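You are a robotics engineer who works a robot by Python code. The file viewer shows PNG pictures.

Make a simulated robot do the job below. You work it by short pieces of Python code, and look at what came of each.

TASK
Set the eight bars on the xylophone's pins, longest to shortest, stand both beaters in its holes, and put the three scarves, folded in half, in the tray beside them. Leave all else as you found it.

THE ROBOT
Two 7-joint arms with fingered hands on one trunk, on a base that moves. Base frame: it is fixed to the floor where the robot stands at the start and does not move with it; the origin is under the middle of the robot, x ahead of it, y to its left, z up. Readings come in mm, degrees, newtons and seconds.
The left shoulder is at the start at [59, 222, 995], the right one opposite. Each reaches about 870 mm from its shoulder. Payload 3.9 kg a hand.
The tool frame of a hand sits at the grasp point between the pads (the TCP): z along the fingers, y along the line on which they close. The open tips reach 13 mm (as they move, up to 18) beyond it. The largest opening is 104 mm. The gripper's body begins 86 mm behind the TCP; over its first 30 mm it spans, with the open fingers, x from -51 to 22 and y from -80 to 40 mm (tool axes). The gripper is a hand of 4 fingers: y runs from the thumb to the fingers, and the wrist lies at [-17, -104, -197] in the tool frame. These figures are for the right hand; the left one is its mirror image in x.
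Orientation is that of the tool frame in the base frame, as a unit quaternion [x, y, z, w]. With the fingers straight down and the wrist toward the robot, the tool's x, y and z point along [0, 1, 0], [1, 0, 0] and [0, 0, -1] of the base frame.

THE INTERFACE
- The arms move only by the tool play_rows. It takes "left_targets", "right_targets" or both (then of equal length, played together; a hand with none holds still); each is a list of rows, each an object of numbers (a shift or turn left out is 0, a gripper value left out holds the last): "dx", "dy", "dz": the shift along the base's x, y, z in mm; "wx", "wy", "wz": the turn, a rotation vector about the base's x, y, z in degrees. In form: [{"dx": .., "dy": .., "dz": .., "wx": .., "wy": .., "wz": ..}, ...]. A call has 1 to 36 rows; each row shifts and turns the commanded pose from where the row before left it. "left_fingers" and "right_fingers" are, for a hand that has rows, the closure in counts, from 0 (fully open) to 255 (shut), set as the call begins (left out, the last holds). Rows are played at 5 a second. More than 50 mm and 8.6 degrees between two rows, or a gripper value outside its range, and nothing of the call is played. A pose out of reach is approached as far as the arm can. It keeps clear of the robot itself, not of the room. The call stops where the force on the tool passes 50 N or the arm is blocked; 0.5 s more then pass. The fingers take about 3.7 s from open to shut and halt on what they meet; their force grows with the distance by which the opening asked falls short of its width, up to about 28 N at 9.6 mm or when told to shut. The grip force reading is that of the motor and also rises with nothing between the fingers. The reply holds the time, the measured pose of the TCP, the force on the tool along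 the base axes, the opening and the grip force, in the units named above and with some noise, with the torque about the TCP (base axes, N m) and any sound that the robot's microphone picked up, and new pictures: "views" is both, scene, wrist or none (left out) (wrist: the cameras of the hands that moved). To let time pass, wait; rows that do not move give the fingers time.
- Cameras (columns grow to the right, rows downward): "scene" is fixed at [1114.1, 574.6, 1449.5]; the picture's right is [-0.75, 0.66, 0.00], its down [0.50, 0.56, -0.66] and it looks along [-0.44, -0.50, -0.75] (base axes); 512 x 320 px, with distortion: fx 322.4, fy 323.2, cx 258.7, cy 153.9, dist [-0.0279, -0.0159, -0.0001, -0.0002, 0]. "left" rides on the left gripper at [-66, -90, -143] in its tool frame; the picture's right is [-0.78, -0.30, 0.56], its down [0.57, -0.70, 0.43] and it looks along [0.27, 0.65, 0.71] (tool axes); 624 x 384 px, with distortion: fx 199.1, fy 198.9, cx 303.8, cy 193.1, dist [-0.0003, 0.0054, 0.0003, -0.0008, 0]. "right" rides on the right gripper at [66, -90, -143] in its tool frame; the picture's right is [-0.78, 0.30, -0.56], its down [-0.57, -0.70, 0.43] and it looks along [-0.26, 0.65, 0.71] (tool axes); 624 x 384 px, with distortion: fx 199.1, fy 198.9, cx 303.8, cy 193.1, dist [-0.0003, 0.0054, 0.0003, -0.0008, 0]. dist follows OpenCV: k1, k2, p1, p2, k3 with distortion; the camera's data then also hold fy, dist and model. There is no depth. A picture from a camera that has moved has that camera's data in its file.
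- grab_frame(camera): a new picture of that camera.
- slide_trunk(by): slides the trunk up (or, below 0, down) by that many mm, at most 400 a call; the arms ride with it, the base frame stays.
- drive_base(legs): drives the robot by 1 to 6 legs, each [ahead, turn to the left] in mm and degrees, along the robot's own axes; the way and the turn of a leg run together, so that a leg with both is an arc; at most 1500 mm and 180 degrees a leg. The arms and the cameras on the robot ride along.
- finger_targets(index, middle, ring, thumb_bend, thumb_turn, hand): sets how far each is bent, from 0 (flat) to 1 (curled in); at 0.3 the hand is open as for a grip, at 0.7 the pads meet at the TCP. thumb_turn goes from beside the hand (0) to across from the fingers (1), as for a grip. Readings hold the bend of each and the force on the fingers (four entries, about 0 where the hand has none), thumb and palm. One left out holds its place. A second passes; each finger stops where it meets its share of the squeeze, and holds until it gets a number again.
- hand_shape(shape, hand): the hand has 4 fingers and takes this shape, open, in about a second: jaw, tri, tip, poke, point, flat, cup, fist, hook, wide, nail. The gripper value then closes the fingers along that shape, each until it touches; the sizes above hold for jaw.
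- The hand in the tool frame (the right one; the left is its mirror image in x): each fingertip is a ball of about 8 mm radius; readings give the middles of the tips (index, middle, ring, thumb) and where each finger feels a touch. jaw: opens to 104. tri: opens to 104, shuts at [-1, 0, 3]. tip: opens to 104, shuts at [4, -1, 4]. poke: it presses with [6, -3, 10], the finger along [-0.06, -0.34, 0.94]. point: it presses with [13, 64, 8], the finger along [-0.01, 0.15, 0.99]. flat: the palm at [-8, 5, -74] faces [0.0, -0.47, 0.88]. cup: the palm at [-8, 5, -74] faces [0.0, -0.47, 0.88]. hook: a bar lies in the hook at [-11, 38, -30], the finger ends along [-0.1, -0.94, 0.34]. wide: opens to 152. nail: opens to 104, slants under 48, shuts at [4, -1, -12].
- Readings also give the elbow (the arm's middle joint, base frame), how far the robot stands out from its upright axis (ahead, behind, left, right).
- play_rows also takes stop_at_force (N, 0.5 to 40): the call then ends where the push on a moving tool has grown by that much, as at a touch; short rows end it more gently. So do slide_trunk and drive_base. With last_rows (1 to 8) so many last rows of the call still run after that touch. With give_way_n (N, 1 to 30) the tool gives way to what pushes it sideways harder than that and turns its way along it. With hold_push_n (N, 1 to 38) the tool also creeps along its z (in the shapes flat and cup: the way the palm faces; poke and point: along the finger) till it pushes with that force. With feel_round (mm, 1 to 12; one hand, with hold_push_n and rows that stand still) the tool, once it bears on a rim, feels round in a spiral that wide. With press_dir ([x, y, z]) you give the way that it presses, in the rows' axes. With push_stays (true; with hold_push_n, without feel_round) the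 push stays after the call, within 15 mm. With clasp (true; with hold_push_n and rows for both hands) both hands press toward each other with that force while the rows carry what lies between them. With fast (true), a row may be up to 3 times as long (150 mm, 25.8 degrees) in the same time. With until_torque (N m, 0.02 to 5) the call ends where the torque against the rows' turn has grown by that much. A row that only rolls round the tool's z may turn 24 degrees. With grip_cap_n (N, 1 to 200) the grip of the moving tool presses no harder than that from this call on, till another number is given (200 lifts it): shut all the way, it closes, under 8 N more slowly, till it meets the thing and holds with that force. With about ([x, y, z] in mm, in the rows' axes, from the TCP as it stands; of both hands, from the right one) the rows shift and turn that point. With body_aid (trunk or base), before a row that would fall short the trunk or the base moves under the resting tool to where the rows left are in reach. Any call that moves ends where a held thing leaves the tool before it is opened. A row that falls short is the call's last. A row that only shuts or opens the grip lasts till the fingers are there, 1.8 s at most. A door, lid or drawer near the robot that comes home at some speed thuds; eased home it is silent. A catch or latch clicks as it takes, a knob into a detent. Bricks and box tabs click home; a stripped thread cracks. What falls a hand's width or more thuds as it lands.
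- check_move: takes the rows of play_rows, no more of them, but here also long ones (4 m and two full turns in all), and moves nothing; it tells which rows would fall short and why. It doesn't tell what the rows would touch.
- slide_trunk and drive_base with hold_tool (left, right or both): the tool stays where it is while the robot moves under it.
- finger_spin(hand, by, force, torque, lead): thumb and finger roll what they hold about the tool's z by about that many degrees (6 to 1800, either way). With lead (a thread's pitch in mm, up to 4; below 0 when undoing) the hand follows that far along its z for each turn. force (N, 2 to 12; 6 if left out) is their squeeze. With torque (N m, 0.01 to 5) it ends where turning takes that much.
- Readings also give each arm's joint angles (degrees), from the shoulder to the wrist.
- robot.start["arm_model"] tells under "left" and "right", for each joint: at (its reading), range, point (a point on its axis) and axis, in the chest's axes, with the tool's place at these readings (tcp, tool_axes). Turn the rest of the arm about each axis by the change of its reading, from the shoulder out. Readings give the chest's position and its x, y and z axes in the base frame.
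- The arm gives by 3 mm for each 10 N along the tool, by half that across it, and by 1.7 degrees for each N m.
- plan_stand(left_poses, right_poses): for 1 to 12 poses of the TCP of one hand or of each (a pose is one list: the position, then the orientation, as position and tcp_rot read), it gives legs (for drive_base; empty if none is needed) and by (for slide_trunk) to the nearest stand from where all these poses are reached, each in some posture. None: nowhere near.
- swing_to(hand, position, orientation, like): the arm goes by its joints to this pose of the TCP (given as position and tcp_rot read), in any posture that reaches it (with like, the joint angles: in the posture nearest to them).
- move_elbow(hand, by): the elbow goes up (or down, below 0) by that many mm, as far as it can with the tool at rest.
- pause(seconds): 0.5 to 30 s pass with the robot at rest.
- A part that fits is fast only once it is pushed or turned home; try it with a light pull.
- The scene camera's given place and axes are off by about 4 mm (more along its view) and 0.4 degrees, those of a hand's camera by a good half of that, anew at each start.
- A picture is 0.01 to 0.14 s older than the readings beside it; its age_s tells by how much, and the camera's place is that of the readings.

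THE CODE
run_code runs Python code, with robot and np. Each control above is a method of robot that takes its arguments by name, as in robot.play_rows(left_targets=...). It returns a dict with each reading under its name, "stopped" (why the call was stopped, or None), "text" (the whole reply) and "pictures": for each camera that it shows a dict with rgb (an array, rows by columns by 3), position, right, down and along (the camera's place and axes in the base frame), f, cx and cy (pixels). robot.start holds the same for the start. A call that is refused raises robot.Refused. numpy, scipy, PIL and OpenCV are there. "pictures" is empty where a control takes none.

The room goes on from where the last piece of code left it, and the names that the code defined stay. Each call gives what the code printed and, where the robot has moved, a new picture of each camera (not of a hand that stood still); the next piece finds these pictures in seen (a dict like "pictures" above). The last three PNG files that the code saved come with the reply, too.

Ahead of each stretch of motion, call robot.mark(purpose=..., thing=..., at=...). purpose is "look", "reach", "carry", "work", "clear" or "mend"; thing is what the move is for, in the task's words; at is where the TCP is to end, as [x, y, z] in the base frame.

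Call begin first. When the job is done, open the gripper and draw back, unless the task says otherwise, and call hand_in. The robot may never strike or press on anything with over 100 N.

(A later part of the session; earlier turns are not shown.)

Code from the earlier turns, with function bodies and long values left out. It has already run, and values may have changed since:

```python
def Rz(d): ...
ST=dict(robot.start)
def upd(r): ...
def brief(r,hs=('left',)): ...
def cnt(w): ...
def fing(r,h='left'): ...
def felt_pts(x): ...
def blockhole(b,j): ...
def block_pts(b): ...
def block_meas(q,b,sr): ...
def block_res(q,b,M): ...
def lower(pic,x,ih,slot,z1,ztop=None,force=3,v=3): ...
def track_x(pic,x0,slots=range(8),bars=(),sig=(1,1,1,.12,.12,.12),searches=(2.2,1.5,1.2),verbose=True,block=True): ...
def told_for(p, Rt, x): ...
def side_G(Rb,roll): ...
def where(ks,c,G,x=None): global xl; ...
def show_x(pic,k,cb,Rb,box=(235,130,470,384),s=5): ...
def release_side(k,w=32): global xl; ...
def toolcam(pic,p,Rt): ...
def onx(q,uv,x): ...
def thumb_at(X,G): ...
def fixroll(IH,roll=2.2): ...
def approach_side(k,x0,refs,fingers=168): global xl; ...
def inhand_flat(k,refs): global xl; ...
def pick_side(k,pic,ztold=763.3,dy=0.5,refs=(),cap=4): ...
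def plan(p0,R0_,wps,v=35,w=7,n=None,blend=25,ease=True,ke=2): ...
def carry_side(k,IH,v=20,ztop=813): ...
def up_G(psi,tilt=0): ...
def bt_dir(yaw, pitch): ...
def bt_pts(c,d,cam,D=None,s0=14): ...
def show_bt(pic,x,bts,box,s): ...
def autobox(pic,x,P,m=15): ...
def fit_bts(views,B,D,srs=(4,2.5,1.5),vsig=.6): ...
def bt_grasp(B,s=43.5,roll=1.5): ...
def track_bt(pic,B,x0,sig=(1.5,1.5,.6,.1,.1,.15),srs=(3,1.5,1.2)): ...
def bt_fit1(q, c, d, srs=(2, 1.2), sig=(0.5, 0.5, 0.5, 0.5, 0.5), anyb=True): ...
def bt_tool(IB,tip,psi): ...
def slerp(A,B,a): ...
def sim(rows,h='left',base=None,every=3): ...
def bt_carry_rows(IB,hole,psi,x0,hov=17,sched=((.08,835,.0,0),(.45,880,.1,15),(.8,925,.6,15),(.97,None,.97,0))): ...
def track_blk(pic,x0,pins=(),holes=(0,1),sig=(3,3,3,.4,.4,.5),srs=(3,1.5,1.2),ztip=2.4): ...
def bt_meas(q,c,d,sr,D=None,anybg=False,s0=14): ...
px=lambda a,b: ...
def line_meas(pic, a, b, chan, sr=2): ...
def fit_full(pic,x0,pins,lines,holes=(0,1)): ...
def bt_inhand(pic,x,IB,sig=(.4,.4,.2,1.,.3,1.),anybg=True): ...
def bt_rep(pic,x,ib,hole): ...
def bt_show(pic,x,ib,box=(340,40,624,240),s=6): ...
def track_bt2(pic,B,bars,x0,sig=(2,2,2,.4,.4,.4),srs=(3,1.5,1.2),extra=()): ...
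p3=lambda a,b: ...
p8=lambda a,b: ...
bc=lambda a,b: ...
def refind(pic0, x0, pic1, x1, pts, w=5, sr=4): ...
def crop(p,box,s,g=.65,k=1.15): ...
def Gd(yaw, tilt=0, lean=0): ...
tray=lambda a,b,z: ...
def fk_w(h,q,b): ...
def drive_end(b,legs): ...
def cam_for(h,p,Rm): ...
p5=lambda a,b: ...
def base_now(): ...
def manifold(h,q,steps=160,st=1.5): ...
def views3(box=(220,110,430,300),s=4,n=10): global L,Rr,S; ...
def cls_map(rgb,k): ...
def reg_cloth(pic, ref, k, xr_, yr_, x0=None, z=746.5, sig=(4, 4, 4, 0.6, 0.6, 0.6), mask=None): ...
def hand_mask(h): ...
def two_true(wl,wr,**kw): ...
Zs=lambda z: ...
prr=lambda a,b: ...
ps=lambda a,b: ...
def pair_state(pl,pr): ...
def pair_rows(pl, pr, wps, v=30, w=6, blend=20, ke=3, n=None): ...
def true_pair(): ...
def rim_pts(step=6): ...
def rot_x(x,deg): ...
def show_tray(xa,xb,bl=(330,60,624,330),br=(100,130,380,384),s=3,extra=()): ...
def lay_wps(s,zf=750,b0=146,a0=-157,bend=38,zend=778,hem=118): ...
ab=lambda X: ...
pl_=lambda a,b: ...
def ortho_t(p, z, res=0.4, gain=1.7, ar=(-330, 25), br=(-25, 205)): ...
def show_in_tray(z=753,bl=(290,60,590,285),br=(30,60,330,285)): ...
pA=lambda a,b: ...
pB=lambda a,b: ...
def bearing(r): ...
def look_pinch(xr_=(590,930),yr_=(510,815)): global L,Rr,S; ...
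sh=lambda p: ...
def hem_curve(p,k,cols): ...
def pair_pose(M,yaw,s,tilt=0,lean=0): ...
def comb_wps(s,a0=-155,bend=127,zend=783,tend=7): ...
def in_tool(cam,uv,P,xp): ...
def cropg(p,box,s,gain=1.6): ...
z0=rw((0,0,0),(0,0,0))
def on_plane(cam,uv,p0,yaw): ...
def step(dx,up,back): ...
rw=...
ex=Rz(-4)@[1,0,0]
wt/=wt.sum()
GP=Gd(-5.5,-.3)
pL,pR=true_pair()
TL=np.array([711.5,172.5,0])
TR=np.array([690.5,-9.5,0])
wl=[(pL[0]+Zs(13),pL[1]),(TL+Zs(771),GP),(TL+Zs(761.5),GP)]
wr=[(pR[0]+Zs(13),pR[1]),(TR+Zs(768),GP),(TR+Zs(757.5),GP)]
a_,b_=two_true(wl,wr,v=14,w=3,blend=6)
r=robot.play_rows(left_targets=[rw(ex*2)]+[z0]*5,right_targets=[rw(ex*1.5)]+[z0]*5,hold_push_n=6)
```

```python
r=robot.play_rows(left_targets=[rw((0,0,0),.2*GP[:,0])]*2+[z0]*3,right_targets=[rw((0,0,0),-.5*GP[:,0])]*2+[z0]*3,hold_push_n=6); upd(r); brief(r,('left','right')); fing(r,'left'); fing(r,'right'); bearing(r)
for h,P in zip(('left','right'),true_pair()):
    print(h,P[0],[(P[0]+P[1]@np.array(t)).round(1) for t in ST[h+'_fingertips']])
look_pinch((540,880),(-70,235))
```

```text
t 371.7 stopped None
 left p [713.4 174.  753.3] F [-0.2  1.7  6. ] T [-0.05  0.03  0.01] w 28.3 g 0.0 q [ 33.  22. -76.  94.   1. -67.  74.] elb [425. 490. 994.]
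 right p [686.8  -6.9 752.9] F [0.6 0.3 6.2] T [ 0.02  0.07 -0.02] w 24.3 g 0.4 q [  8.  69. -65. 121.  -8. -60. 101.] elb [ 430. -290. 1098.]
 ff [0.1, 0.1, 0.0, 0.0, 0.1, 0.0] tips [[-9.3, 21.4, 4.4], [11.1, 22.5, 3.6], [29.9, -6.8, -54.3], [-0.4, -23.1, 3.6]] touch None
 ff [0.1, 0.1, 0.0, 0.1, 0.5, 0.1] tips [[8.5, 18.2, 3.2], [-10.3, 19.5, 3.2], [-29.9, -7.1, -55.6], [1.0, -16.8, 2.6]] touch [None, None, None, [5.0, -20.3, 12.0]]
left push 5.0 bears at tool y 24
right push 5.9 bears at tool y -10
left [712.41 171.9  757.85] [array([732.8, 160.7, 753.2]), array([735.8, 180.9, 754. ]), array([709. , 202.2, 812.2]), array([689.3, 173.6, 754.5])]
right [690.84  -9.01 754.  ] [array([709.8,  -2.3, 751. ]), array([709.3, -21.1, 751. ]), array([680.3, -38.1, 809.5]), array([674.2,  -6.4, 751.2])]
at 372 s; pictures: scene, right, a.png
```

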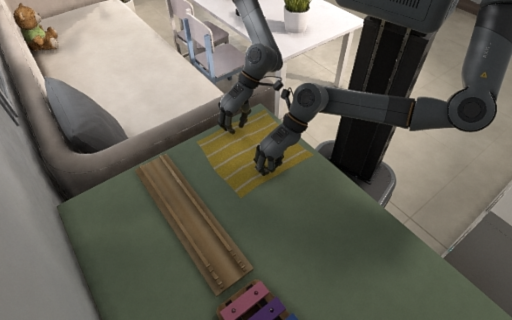

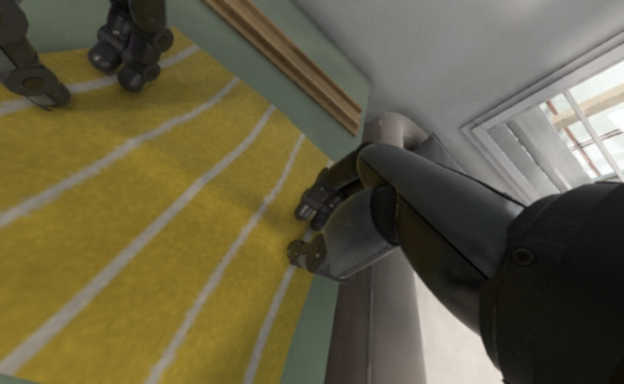

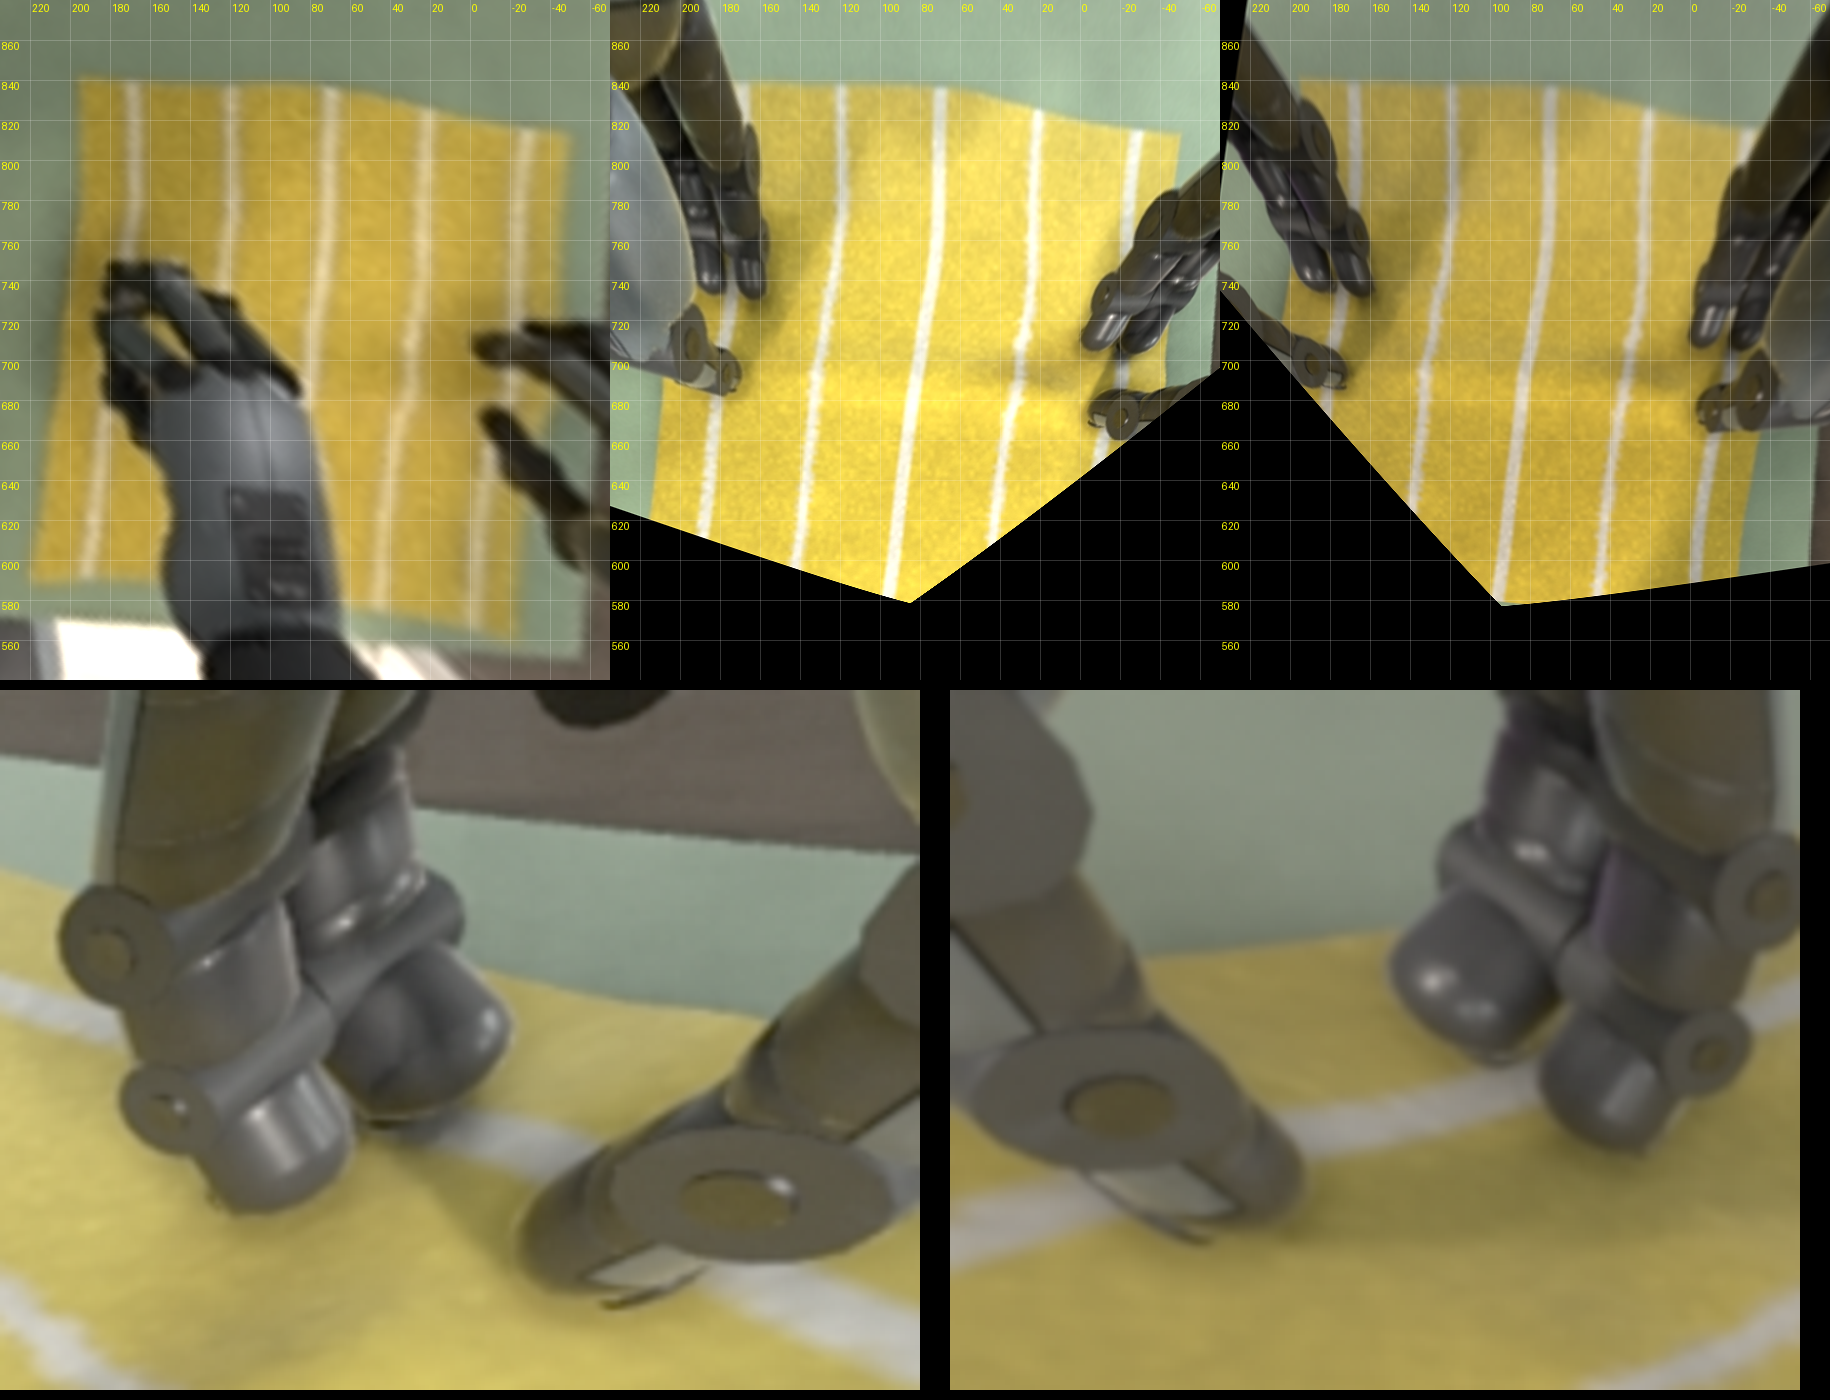

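```python
r=robot.play_rows(left_targets=[rw((0,0,0),-.2*GP[:,0])]+[z0]*6,right_targets=[z0]*7,left_fingers=255,right_fingers=255,hold_push_n=6,grip_cap_n=12); upd(r); brief(r,('left','right')); fing(r,'left'); fing(r,'right'); bearing(r)
for h,P in zip(('left','right'),true_pair()):
    print(h,P[0],[(P[0]+P[1]@np.array(t)).round(1) for t in ST[h+'_fingertips']])
look_pinch((540,880),(-70,235))
```

```text
t 373.6 stopped None
 left p [712.7 173.8 753.7] F [-0.9  0.   5.1] T [-0.01  0.19 -0.03] w 0.0 g 12.7 q [ 33.  22. -76.  95.   1. -67.  74.] elb [426. 490. 994.]
 right p [687.6  -6.5 752.9] F [ 2.1 -0.3  7.3] T [ 0.   -0.1  -0.01] w 7.9 g 11.3 q [  8.  69. -65. 121.  -8. -60. 101.] elb [ 429. -290. 1097.]
 ff [0.1, 0.0, 0.0, 0.0, 3.1, 0.1] tips [[-8.7, 13.7, 4.2], [10.9, 2.6, 3.6], [29.9, -6.8, -54.3], [1.0, -4.6, 3.3]] touch [None, None, None, [-1.2, -7.7, 12.1]]
 ff [0.0, 0.1, 0.0, 0.0, 0.1, 0.0] tips [[8.3, 11.1, 4.3], [-11.0, 8.1, 2.1], [-29.6, -3.9, -64.4], [1.1, -4.7, 0.1]] touch None
left push 4.1 bears at tool y -10
right push 7.0 bears at tool y 16
left [711.72 171.69 758.3 ] [array([724.5, 161.8, 753.8]), array([715.3, 182.3, 754.7]), array([708.7, 202. , 812.7]), array([707.2, 173.1, 755.1])]
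right [691.65  -8.58 754.01] [array([703.6,  -1.4, 749.9]), array([698.7, -20.3, 752. ]), array([683.8, -37.8, 818.2]), array([687.1,  -7. , 753.8])]
at 374 s; pictures: scene, right, left, a.png
```

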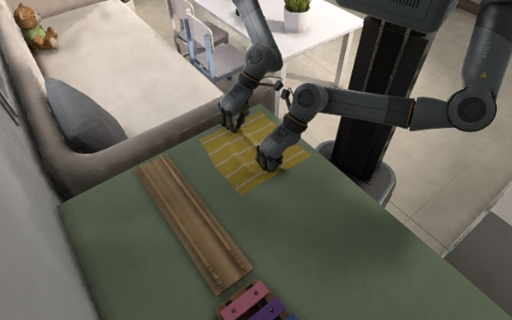

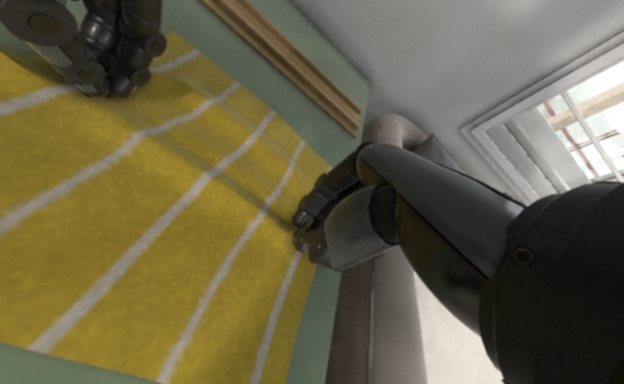

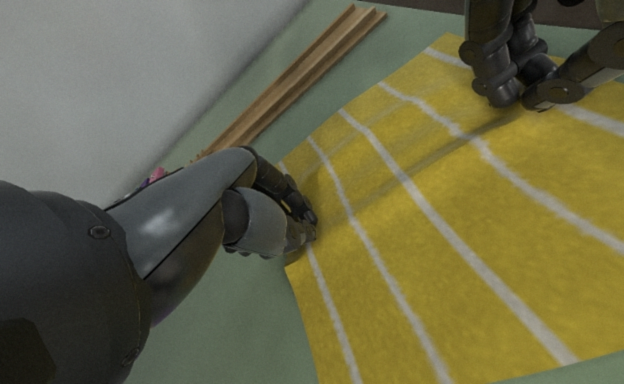

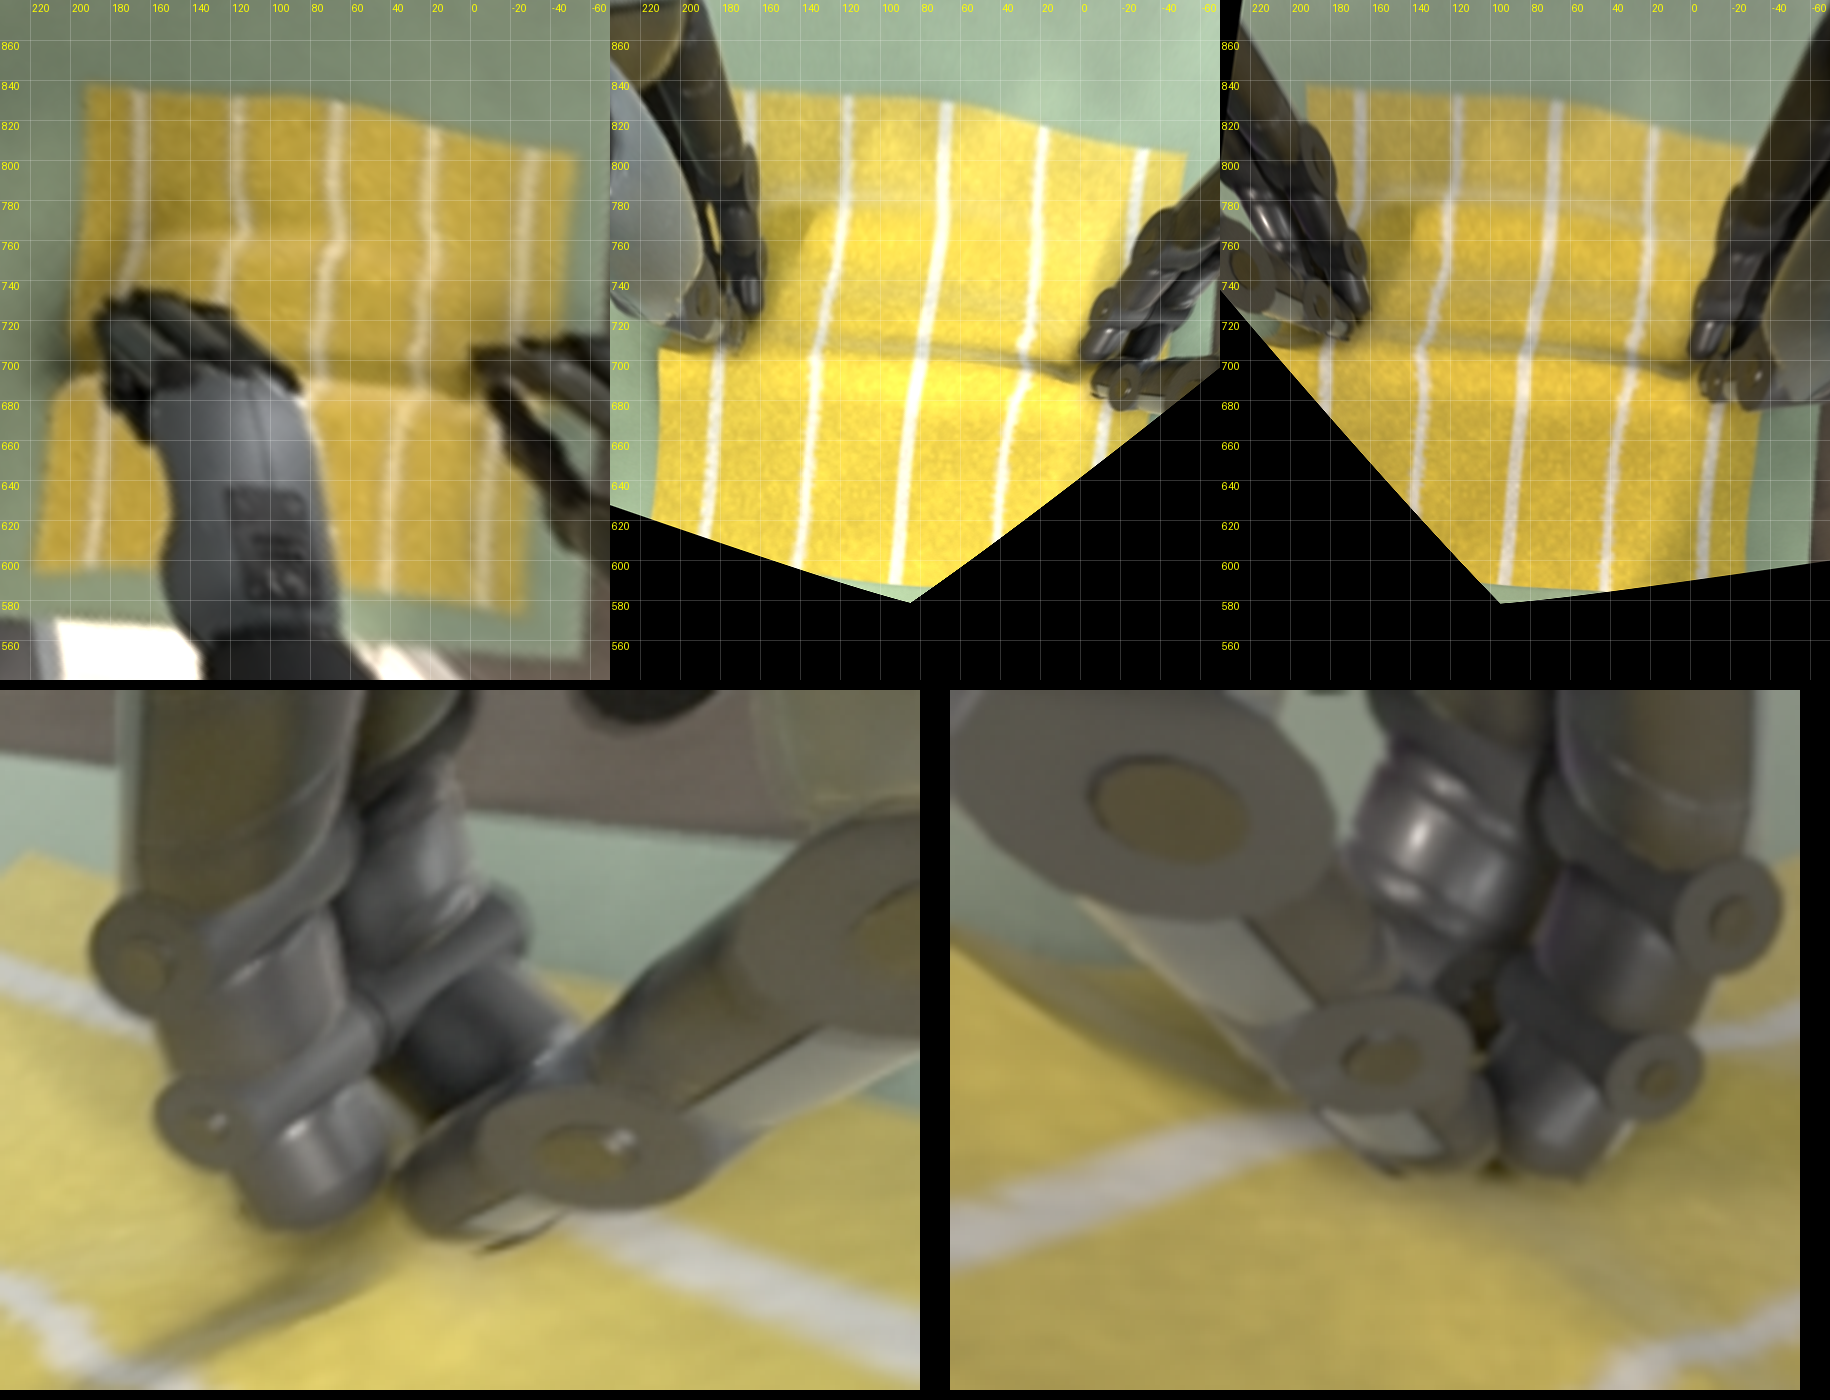

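```python
robot.mark(purpose='mend',thing='yellow scarf',at=[828,68,757])
GP=Gd(-5.5,.1); ex=Rz(-5)@[1,0,0]; pL,pR=true_pair()
TL=np.array([809,160,0]); TR=np.array([781,-18,0])
wl=[(pL[0]+Zs(24),pL[1]),(TL+Zs(781)-ex*8,GP),(TL+Zs(762),GP)]; wr=[(pR[0]+Zs(24),pR[1]),(TR+Zs(777)-ex*8,GP),(TR+Zs(758.5),GP)]
a_,b_=two_true(wl,wr,v=15,w=3,blend=7); print(len(a_))
r=robot.play_rows(left_targets=a_,right_targets=b_,left_fingers=cnt(15),right_fingers=cnt(15)); upd(r); brief(r,('left','right'))
for h,P in zip(('left','right'),true_pair()):
    print(h,P[0],[(P[0]+P[1]@np.array(t)).round(1) for t in ST[h+'_fingertips']])
look_pinch((540,880),(-70,235))
```

```text
11
t 376.5 stopped None
 left p [810.  162.9 754.4] F [0.9 0.2 1.3] T [-0.04  0.13 -0.02] w 14.1 g 0.0 q [ 42.  12. -73.  74.   8. -57.  69.] elb [ 473.  443. 1015.]
 right p [774.9 -16.6 753.3] F [ 0.1 -0.2  0.2] T [ 0.02 -0.02  0.01] w 13.8 g 0.0 q [ 18.  66. -63. 110.   6. -55.  92.] elb [ 469. -271. 1092.]
left [809.04 160.91 757.91] [array([821.8, 150.9, 753.8]), array([824.6, 169.7, 753.8]), array([804.7, 191.2, 812.3]), array([793.6, 163.2, 755.6])]
right [778.96 -18.58 754.31] [array([795. , -11.2, 750. ]), array([792.7, -31.4, 749.1]), array([769.7, -47.7, 808.2]), array([763.1, -17.2, 751.7])]
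at 377 s; pictures: scene, right, left, a.png
```

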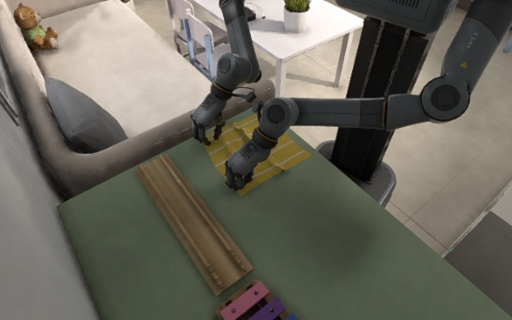

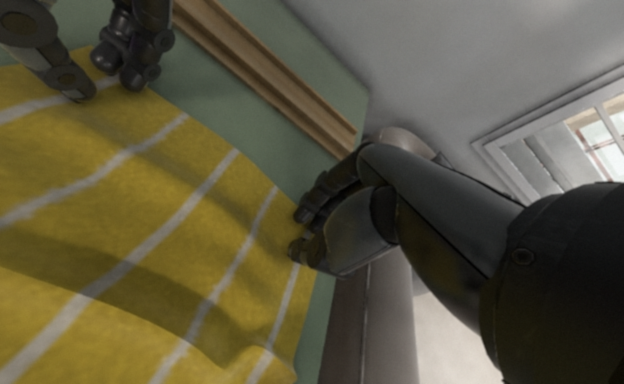

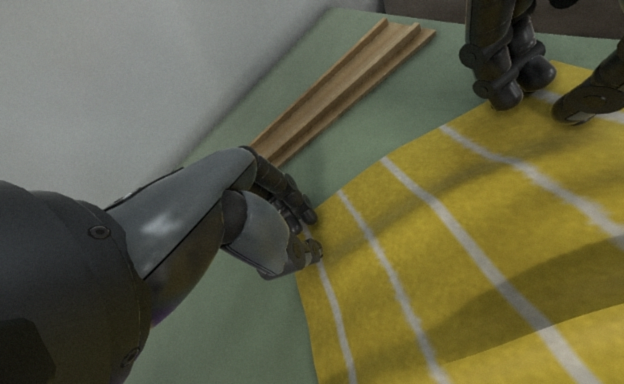

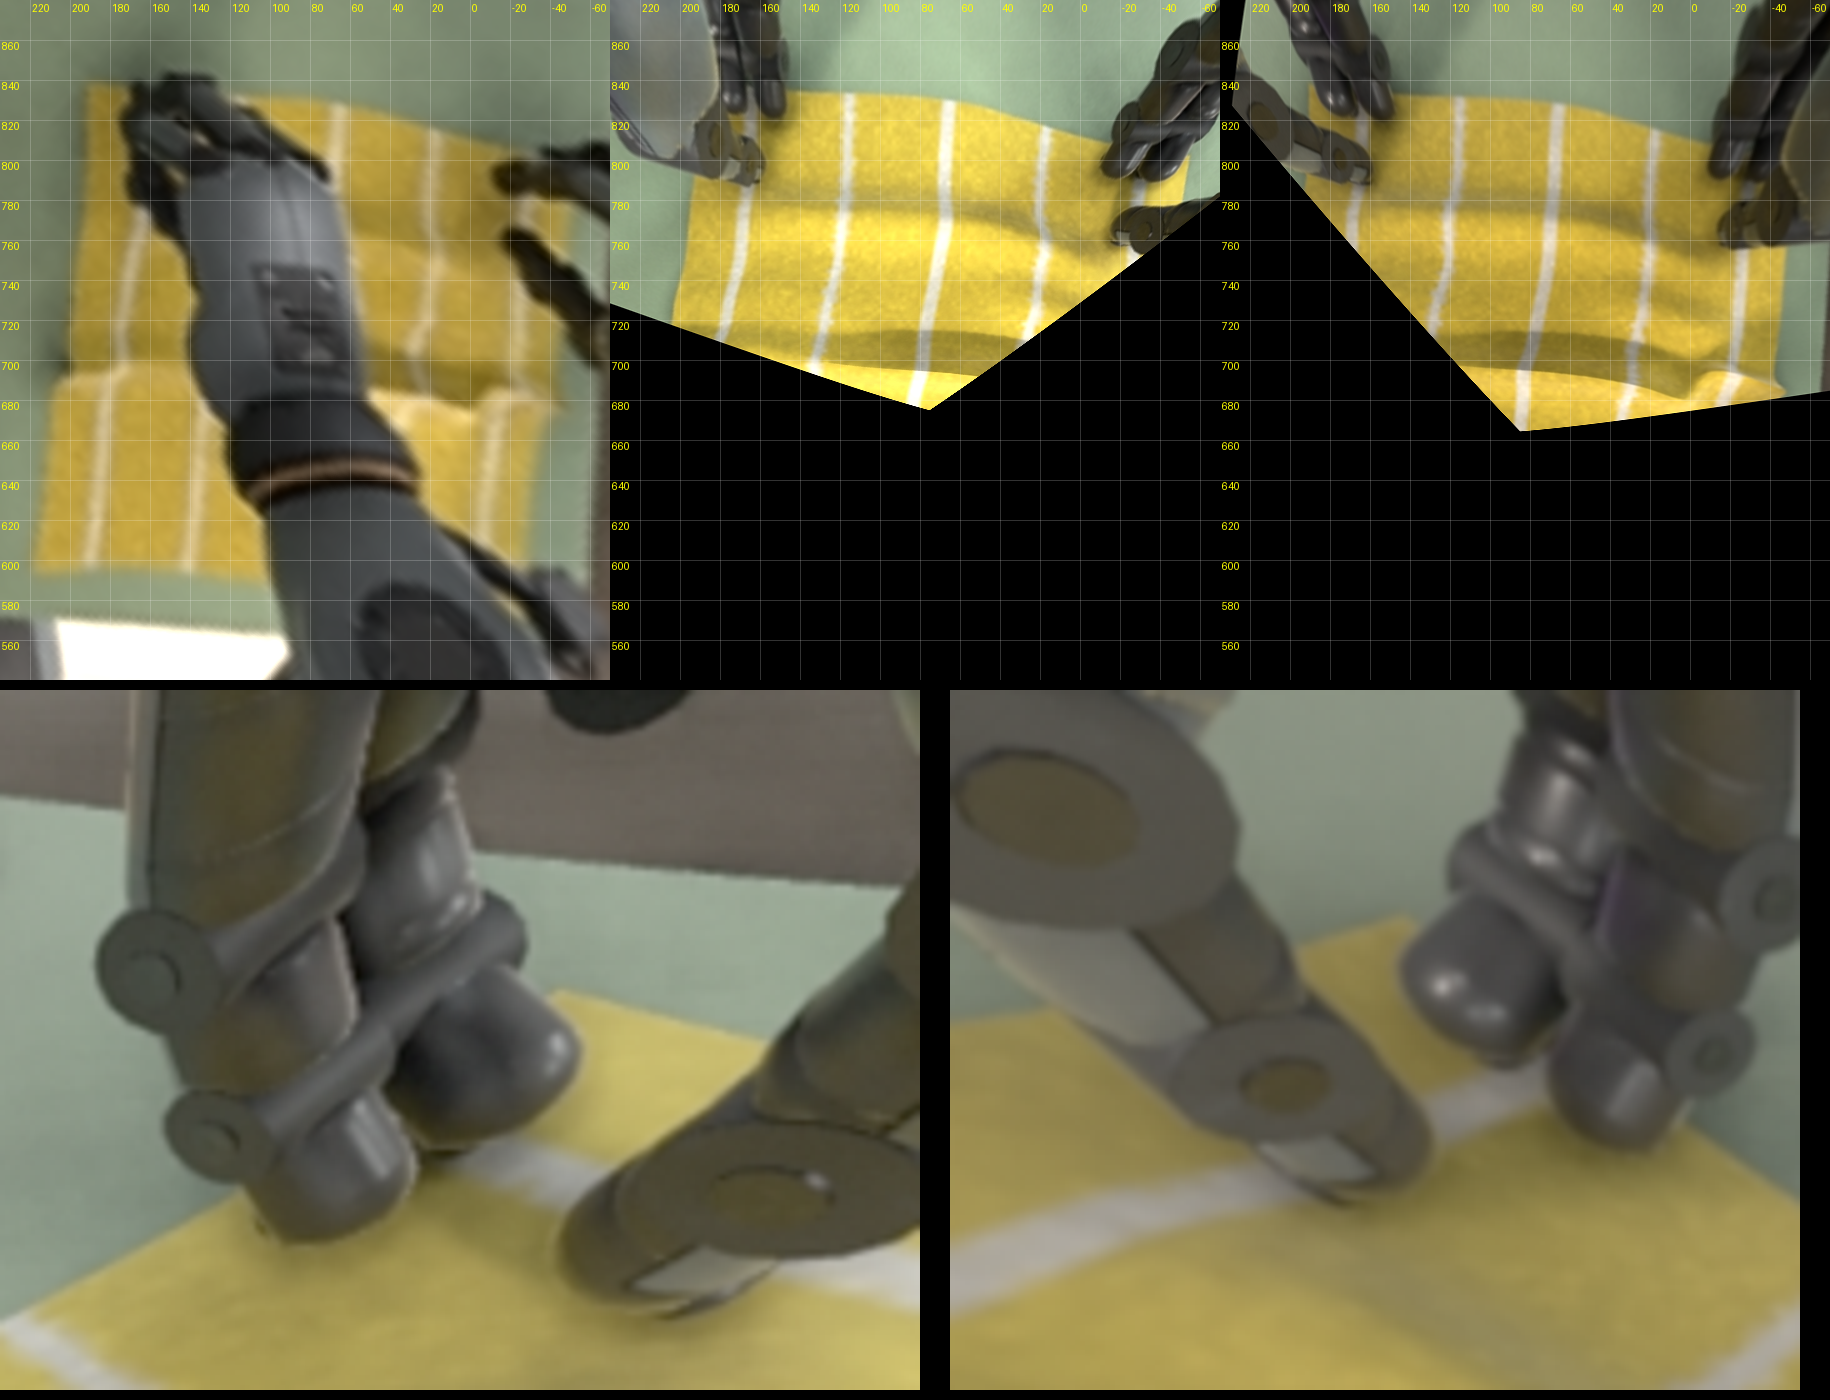

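```python
F0={h:(np.array(r[h+'_ft_force']),np.array(r[h+'_torque'])) for h in ('left','right')}
wt=np.array([.5,1,1,1,1,1,.5]); wt/=wt.sum()
r=robot.play_rows(left_targets=[z0]*3+[rw(ex*35*w) for w in wt],right_targets=[z0]*3+[rw(ex*43*w) for w in wt],hold_push_n=4); upd(r); brief(r,('left','right')); bearing(r)
for h,P in zip(('left','right'),true_pair()):
    print(h,P[0],[(P[0]+P[1]@np.array(t)).round(1) for t in ST[h+'_fingertips']])
look_pinch((560,900),(-70,235))
```

```text
t 379.0 stopped None
 left p [844.8 159.6 755.3] F [-0.4  0.5  5.9] T [-0.08  0.28 -0.06] w 12.2 g 0.0 q [ 46.   8. -72.  64.  12. -53.  66.] elb [ 489.  417. 1027.]
 right p [817.5 -20.3 752.4] F [-1.4  0.   2.3] T [ 0.02 -0.06 -0.01] w 14.6 g 0.0 q [ 22.  62. -62. 102.  11. -52.  87.] elb [ 488. -257. 1086.]
left push 4.6 bears at tool y -32
right push 2.1 bears at tool y 19
left [843.86 157.53 759.45] [array([861. , 147.8, 754.4]), array([859.5, 166.3, 755.4]), array([839.5, 187.9, 813.8]), array([827.2, 158.7, 755.5])]
right [821.55 -22.36 753.46] [array([835.8, -16.4, 749.8]), array([834. , -34.6, 748.9]), array([812.2, -51.6, 807.3]), array([808.2, -21.2, 752.1])]
at 379 s; pictures: scene, right, left, a.png
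```

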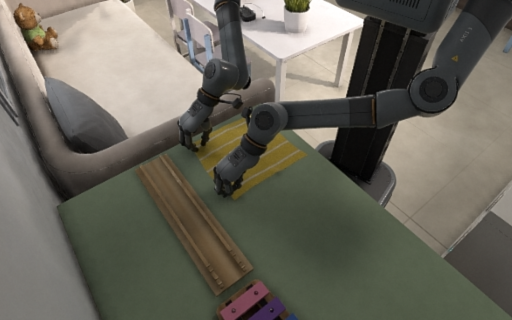

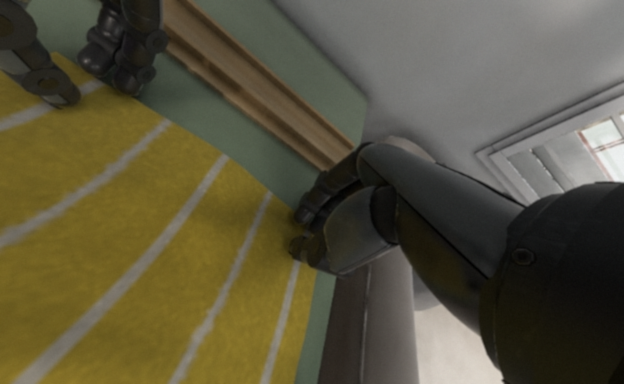

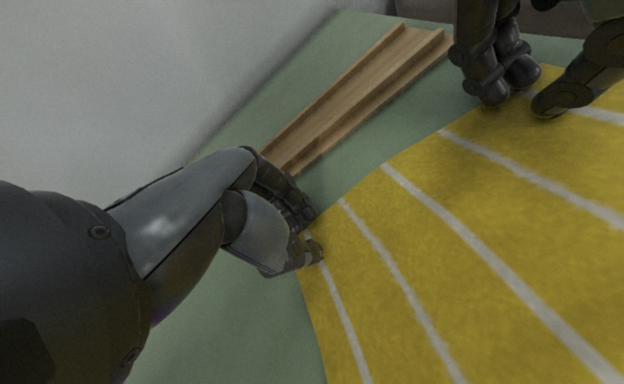

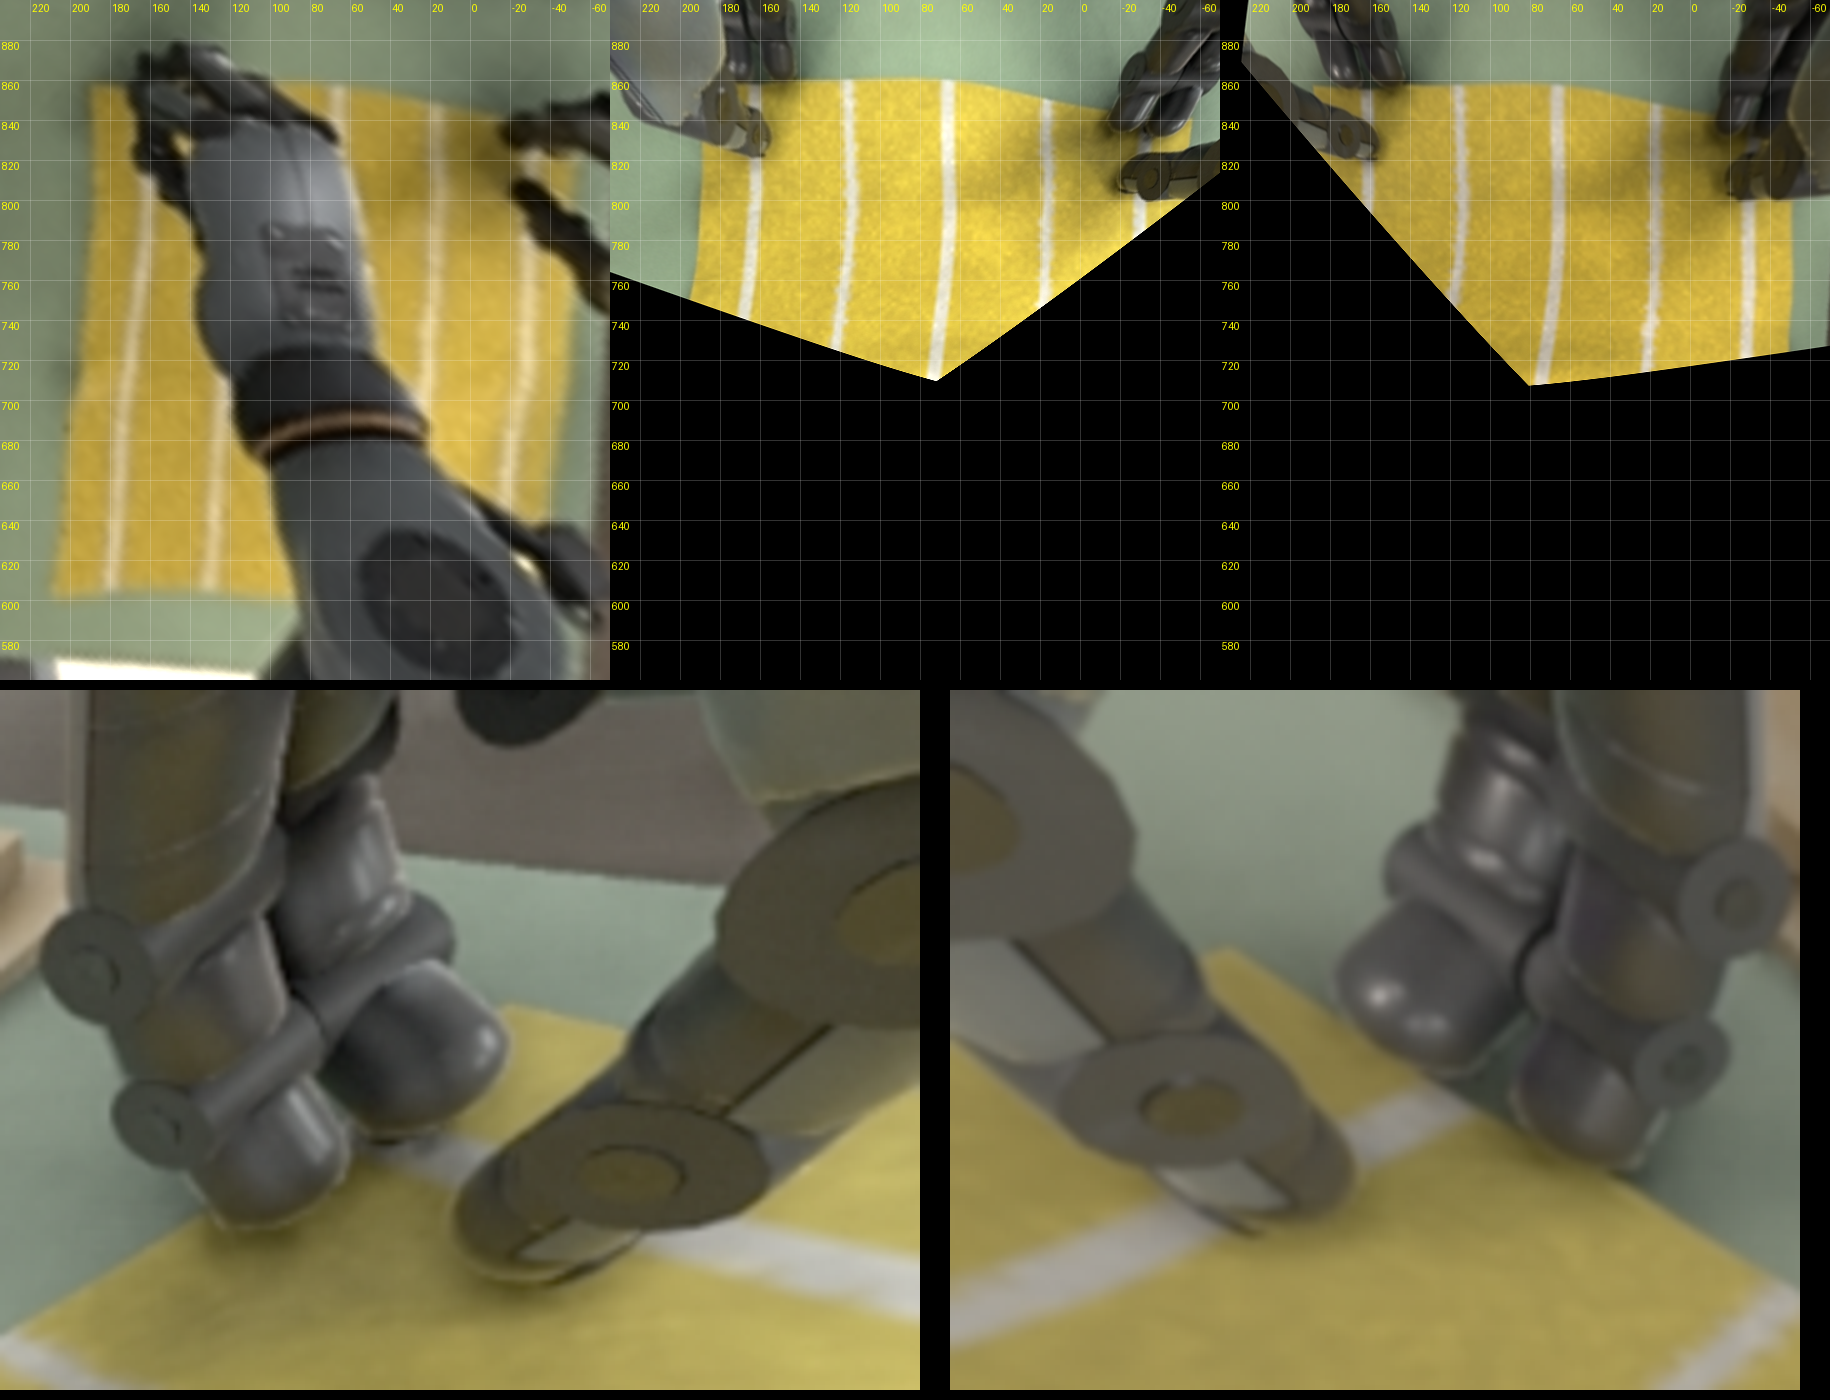

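```python
robot.mark(purpose='reach',thing='yellow scarf',at=[722,76,757])
GL=Gd(-5,-.5); GR=Gd(-5,.5); pL,pR=true_pair()
TL=np.array([731,167,0]); TR=np.array([713,-14,0])
wl=[(pL[0]+Zs(13),pL[1]),(TL+Zs(772),GL),(TL+Zs(764),GL)]; wr=[(pR[0]+Zs(13),pR[1]),(TR+Zs(768),GR),(TR+Zs(760),GR)]
a_,b_=two_true(wl,wr,v=16,w=3,blend=6); print(len(a_))
r=robot.play_rows(left_targets=a_,right_targets=b_,left_fingers=cnt(27),right_fingers=cnt(27)); upd(r); brief(r,('left','right'))
look_pinch((560,900),(-70,235))
for h,P in zip(('left','right'),true_pair()):
    print(h,P[0],[(P[0]+P[1]@np.array(t)).round(1) for t in ST[h+'_fingertips']])
```

```text
11
t 381.7 stopped None
 left p [732.3 169.6 756.5] F [0.7 0.2 0.7] T [-0.02  0.13  0.  ] w 25.8 g 0.1 q [ 34.  19. -74.  91.   2. -66.  72.] elb [432. 479. 993.]
 right p [709.3 -12.1 757.6] F [-0.1  0.1  0.2] T [ 0.    0.   -0.01] w 25.6 g 0.0 q [  9.  69. -62. 120.  -4. -59.  98.] elb [ 435. -289. 1098.]
left [731.32 167.49 761.09] [array([750.1, 156.3, 756.9]), array([752.5, 176.8, 757.3]), array([727.7, 197.9, 815.4]), array([708.9, 170.6, 758.6])]
right [713.35 -14.18 758.72] [array([735. ,  -6.8, 754.3]), array([733.9, -27.9, 754.8]), array([703.2, -43.4, 812.4]), array([691.2, -12.2, 755.3])]
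at 382 s; pictures: scene, right, left, a.png
```

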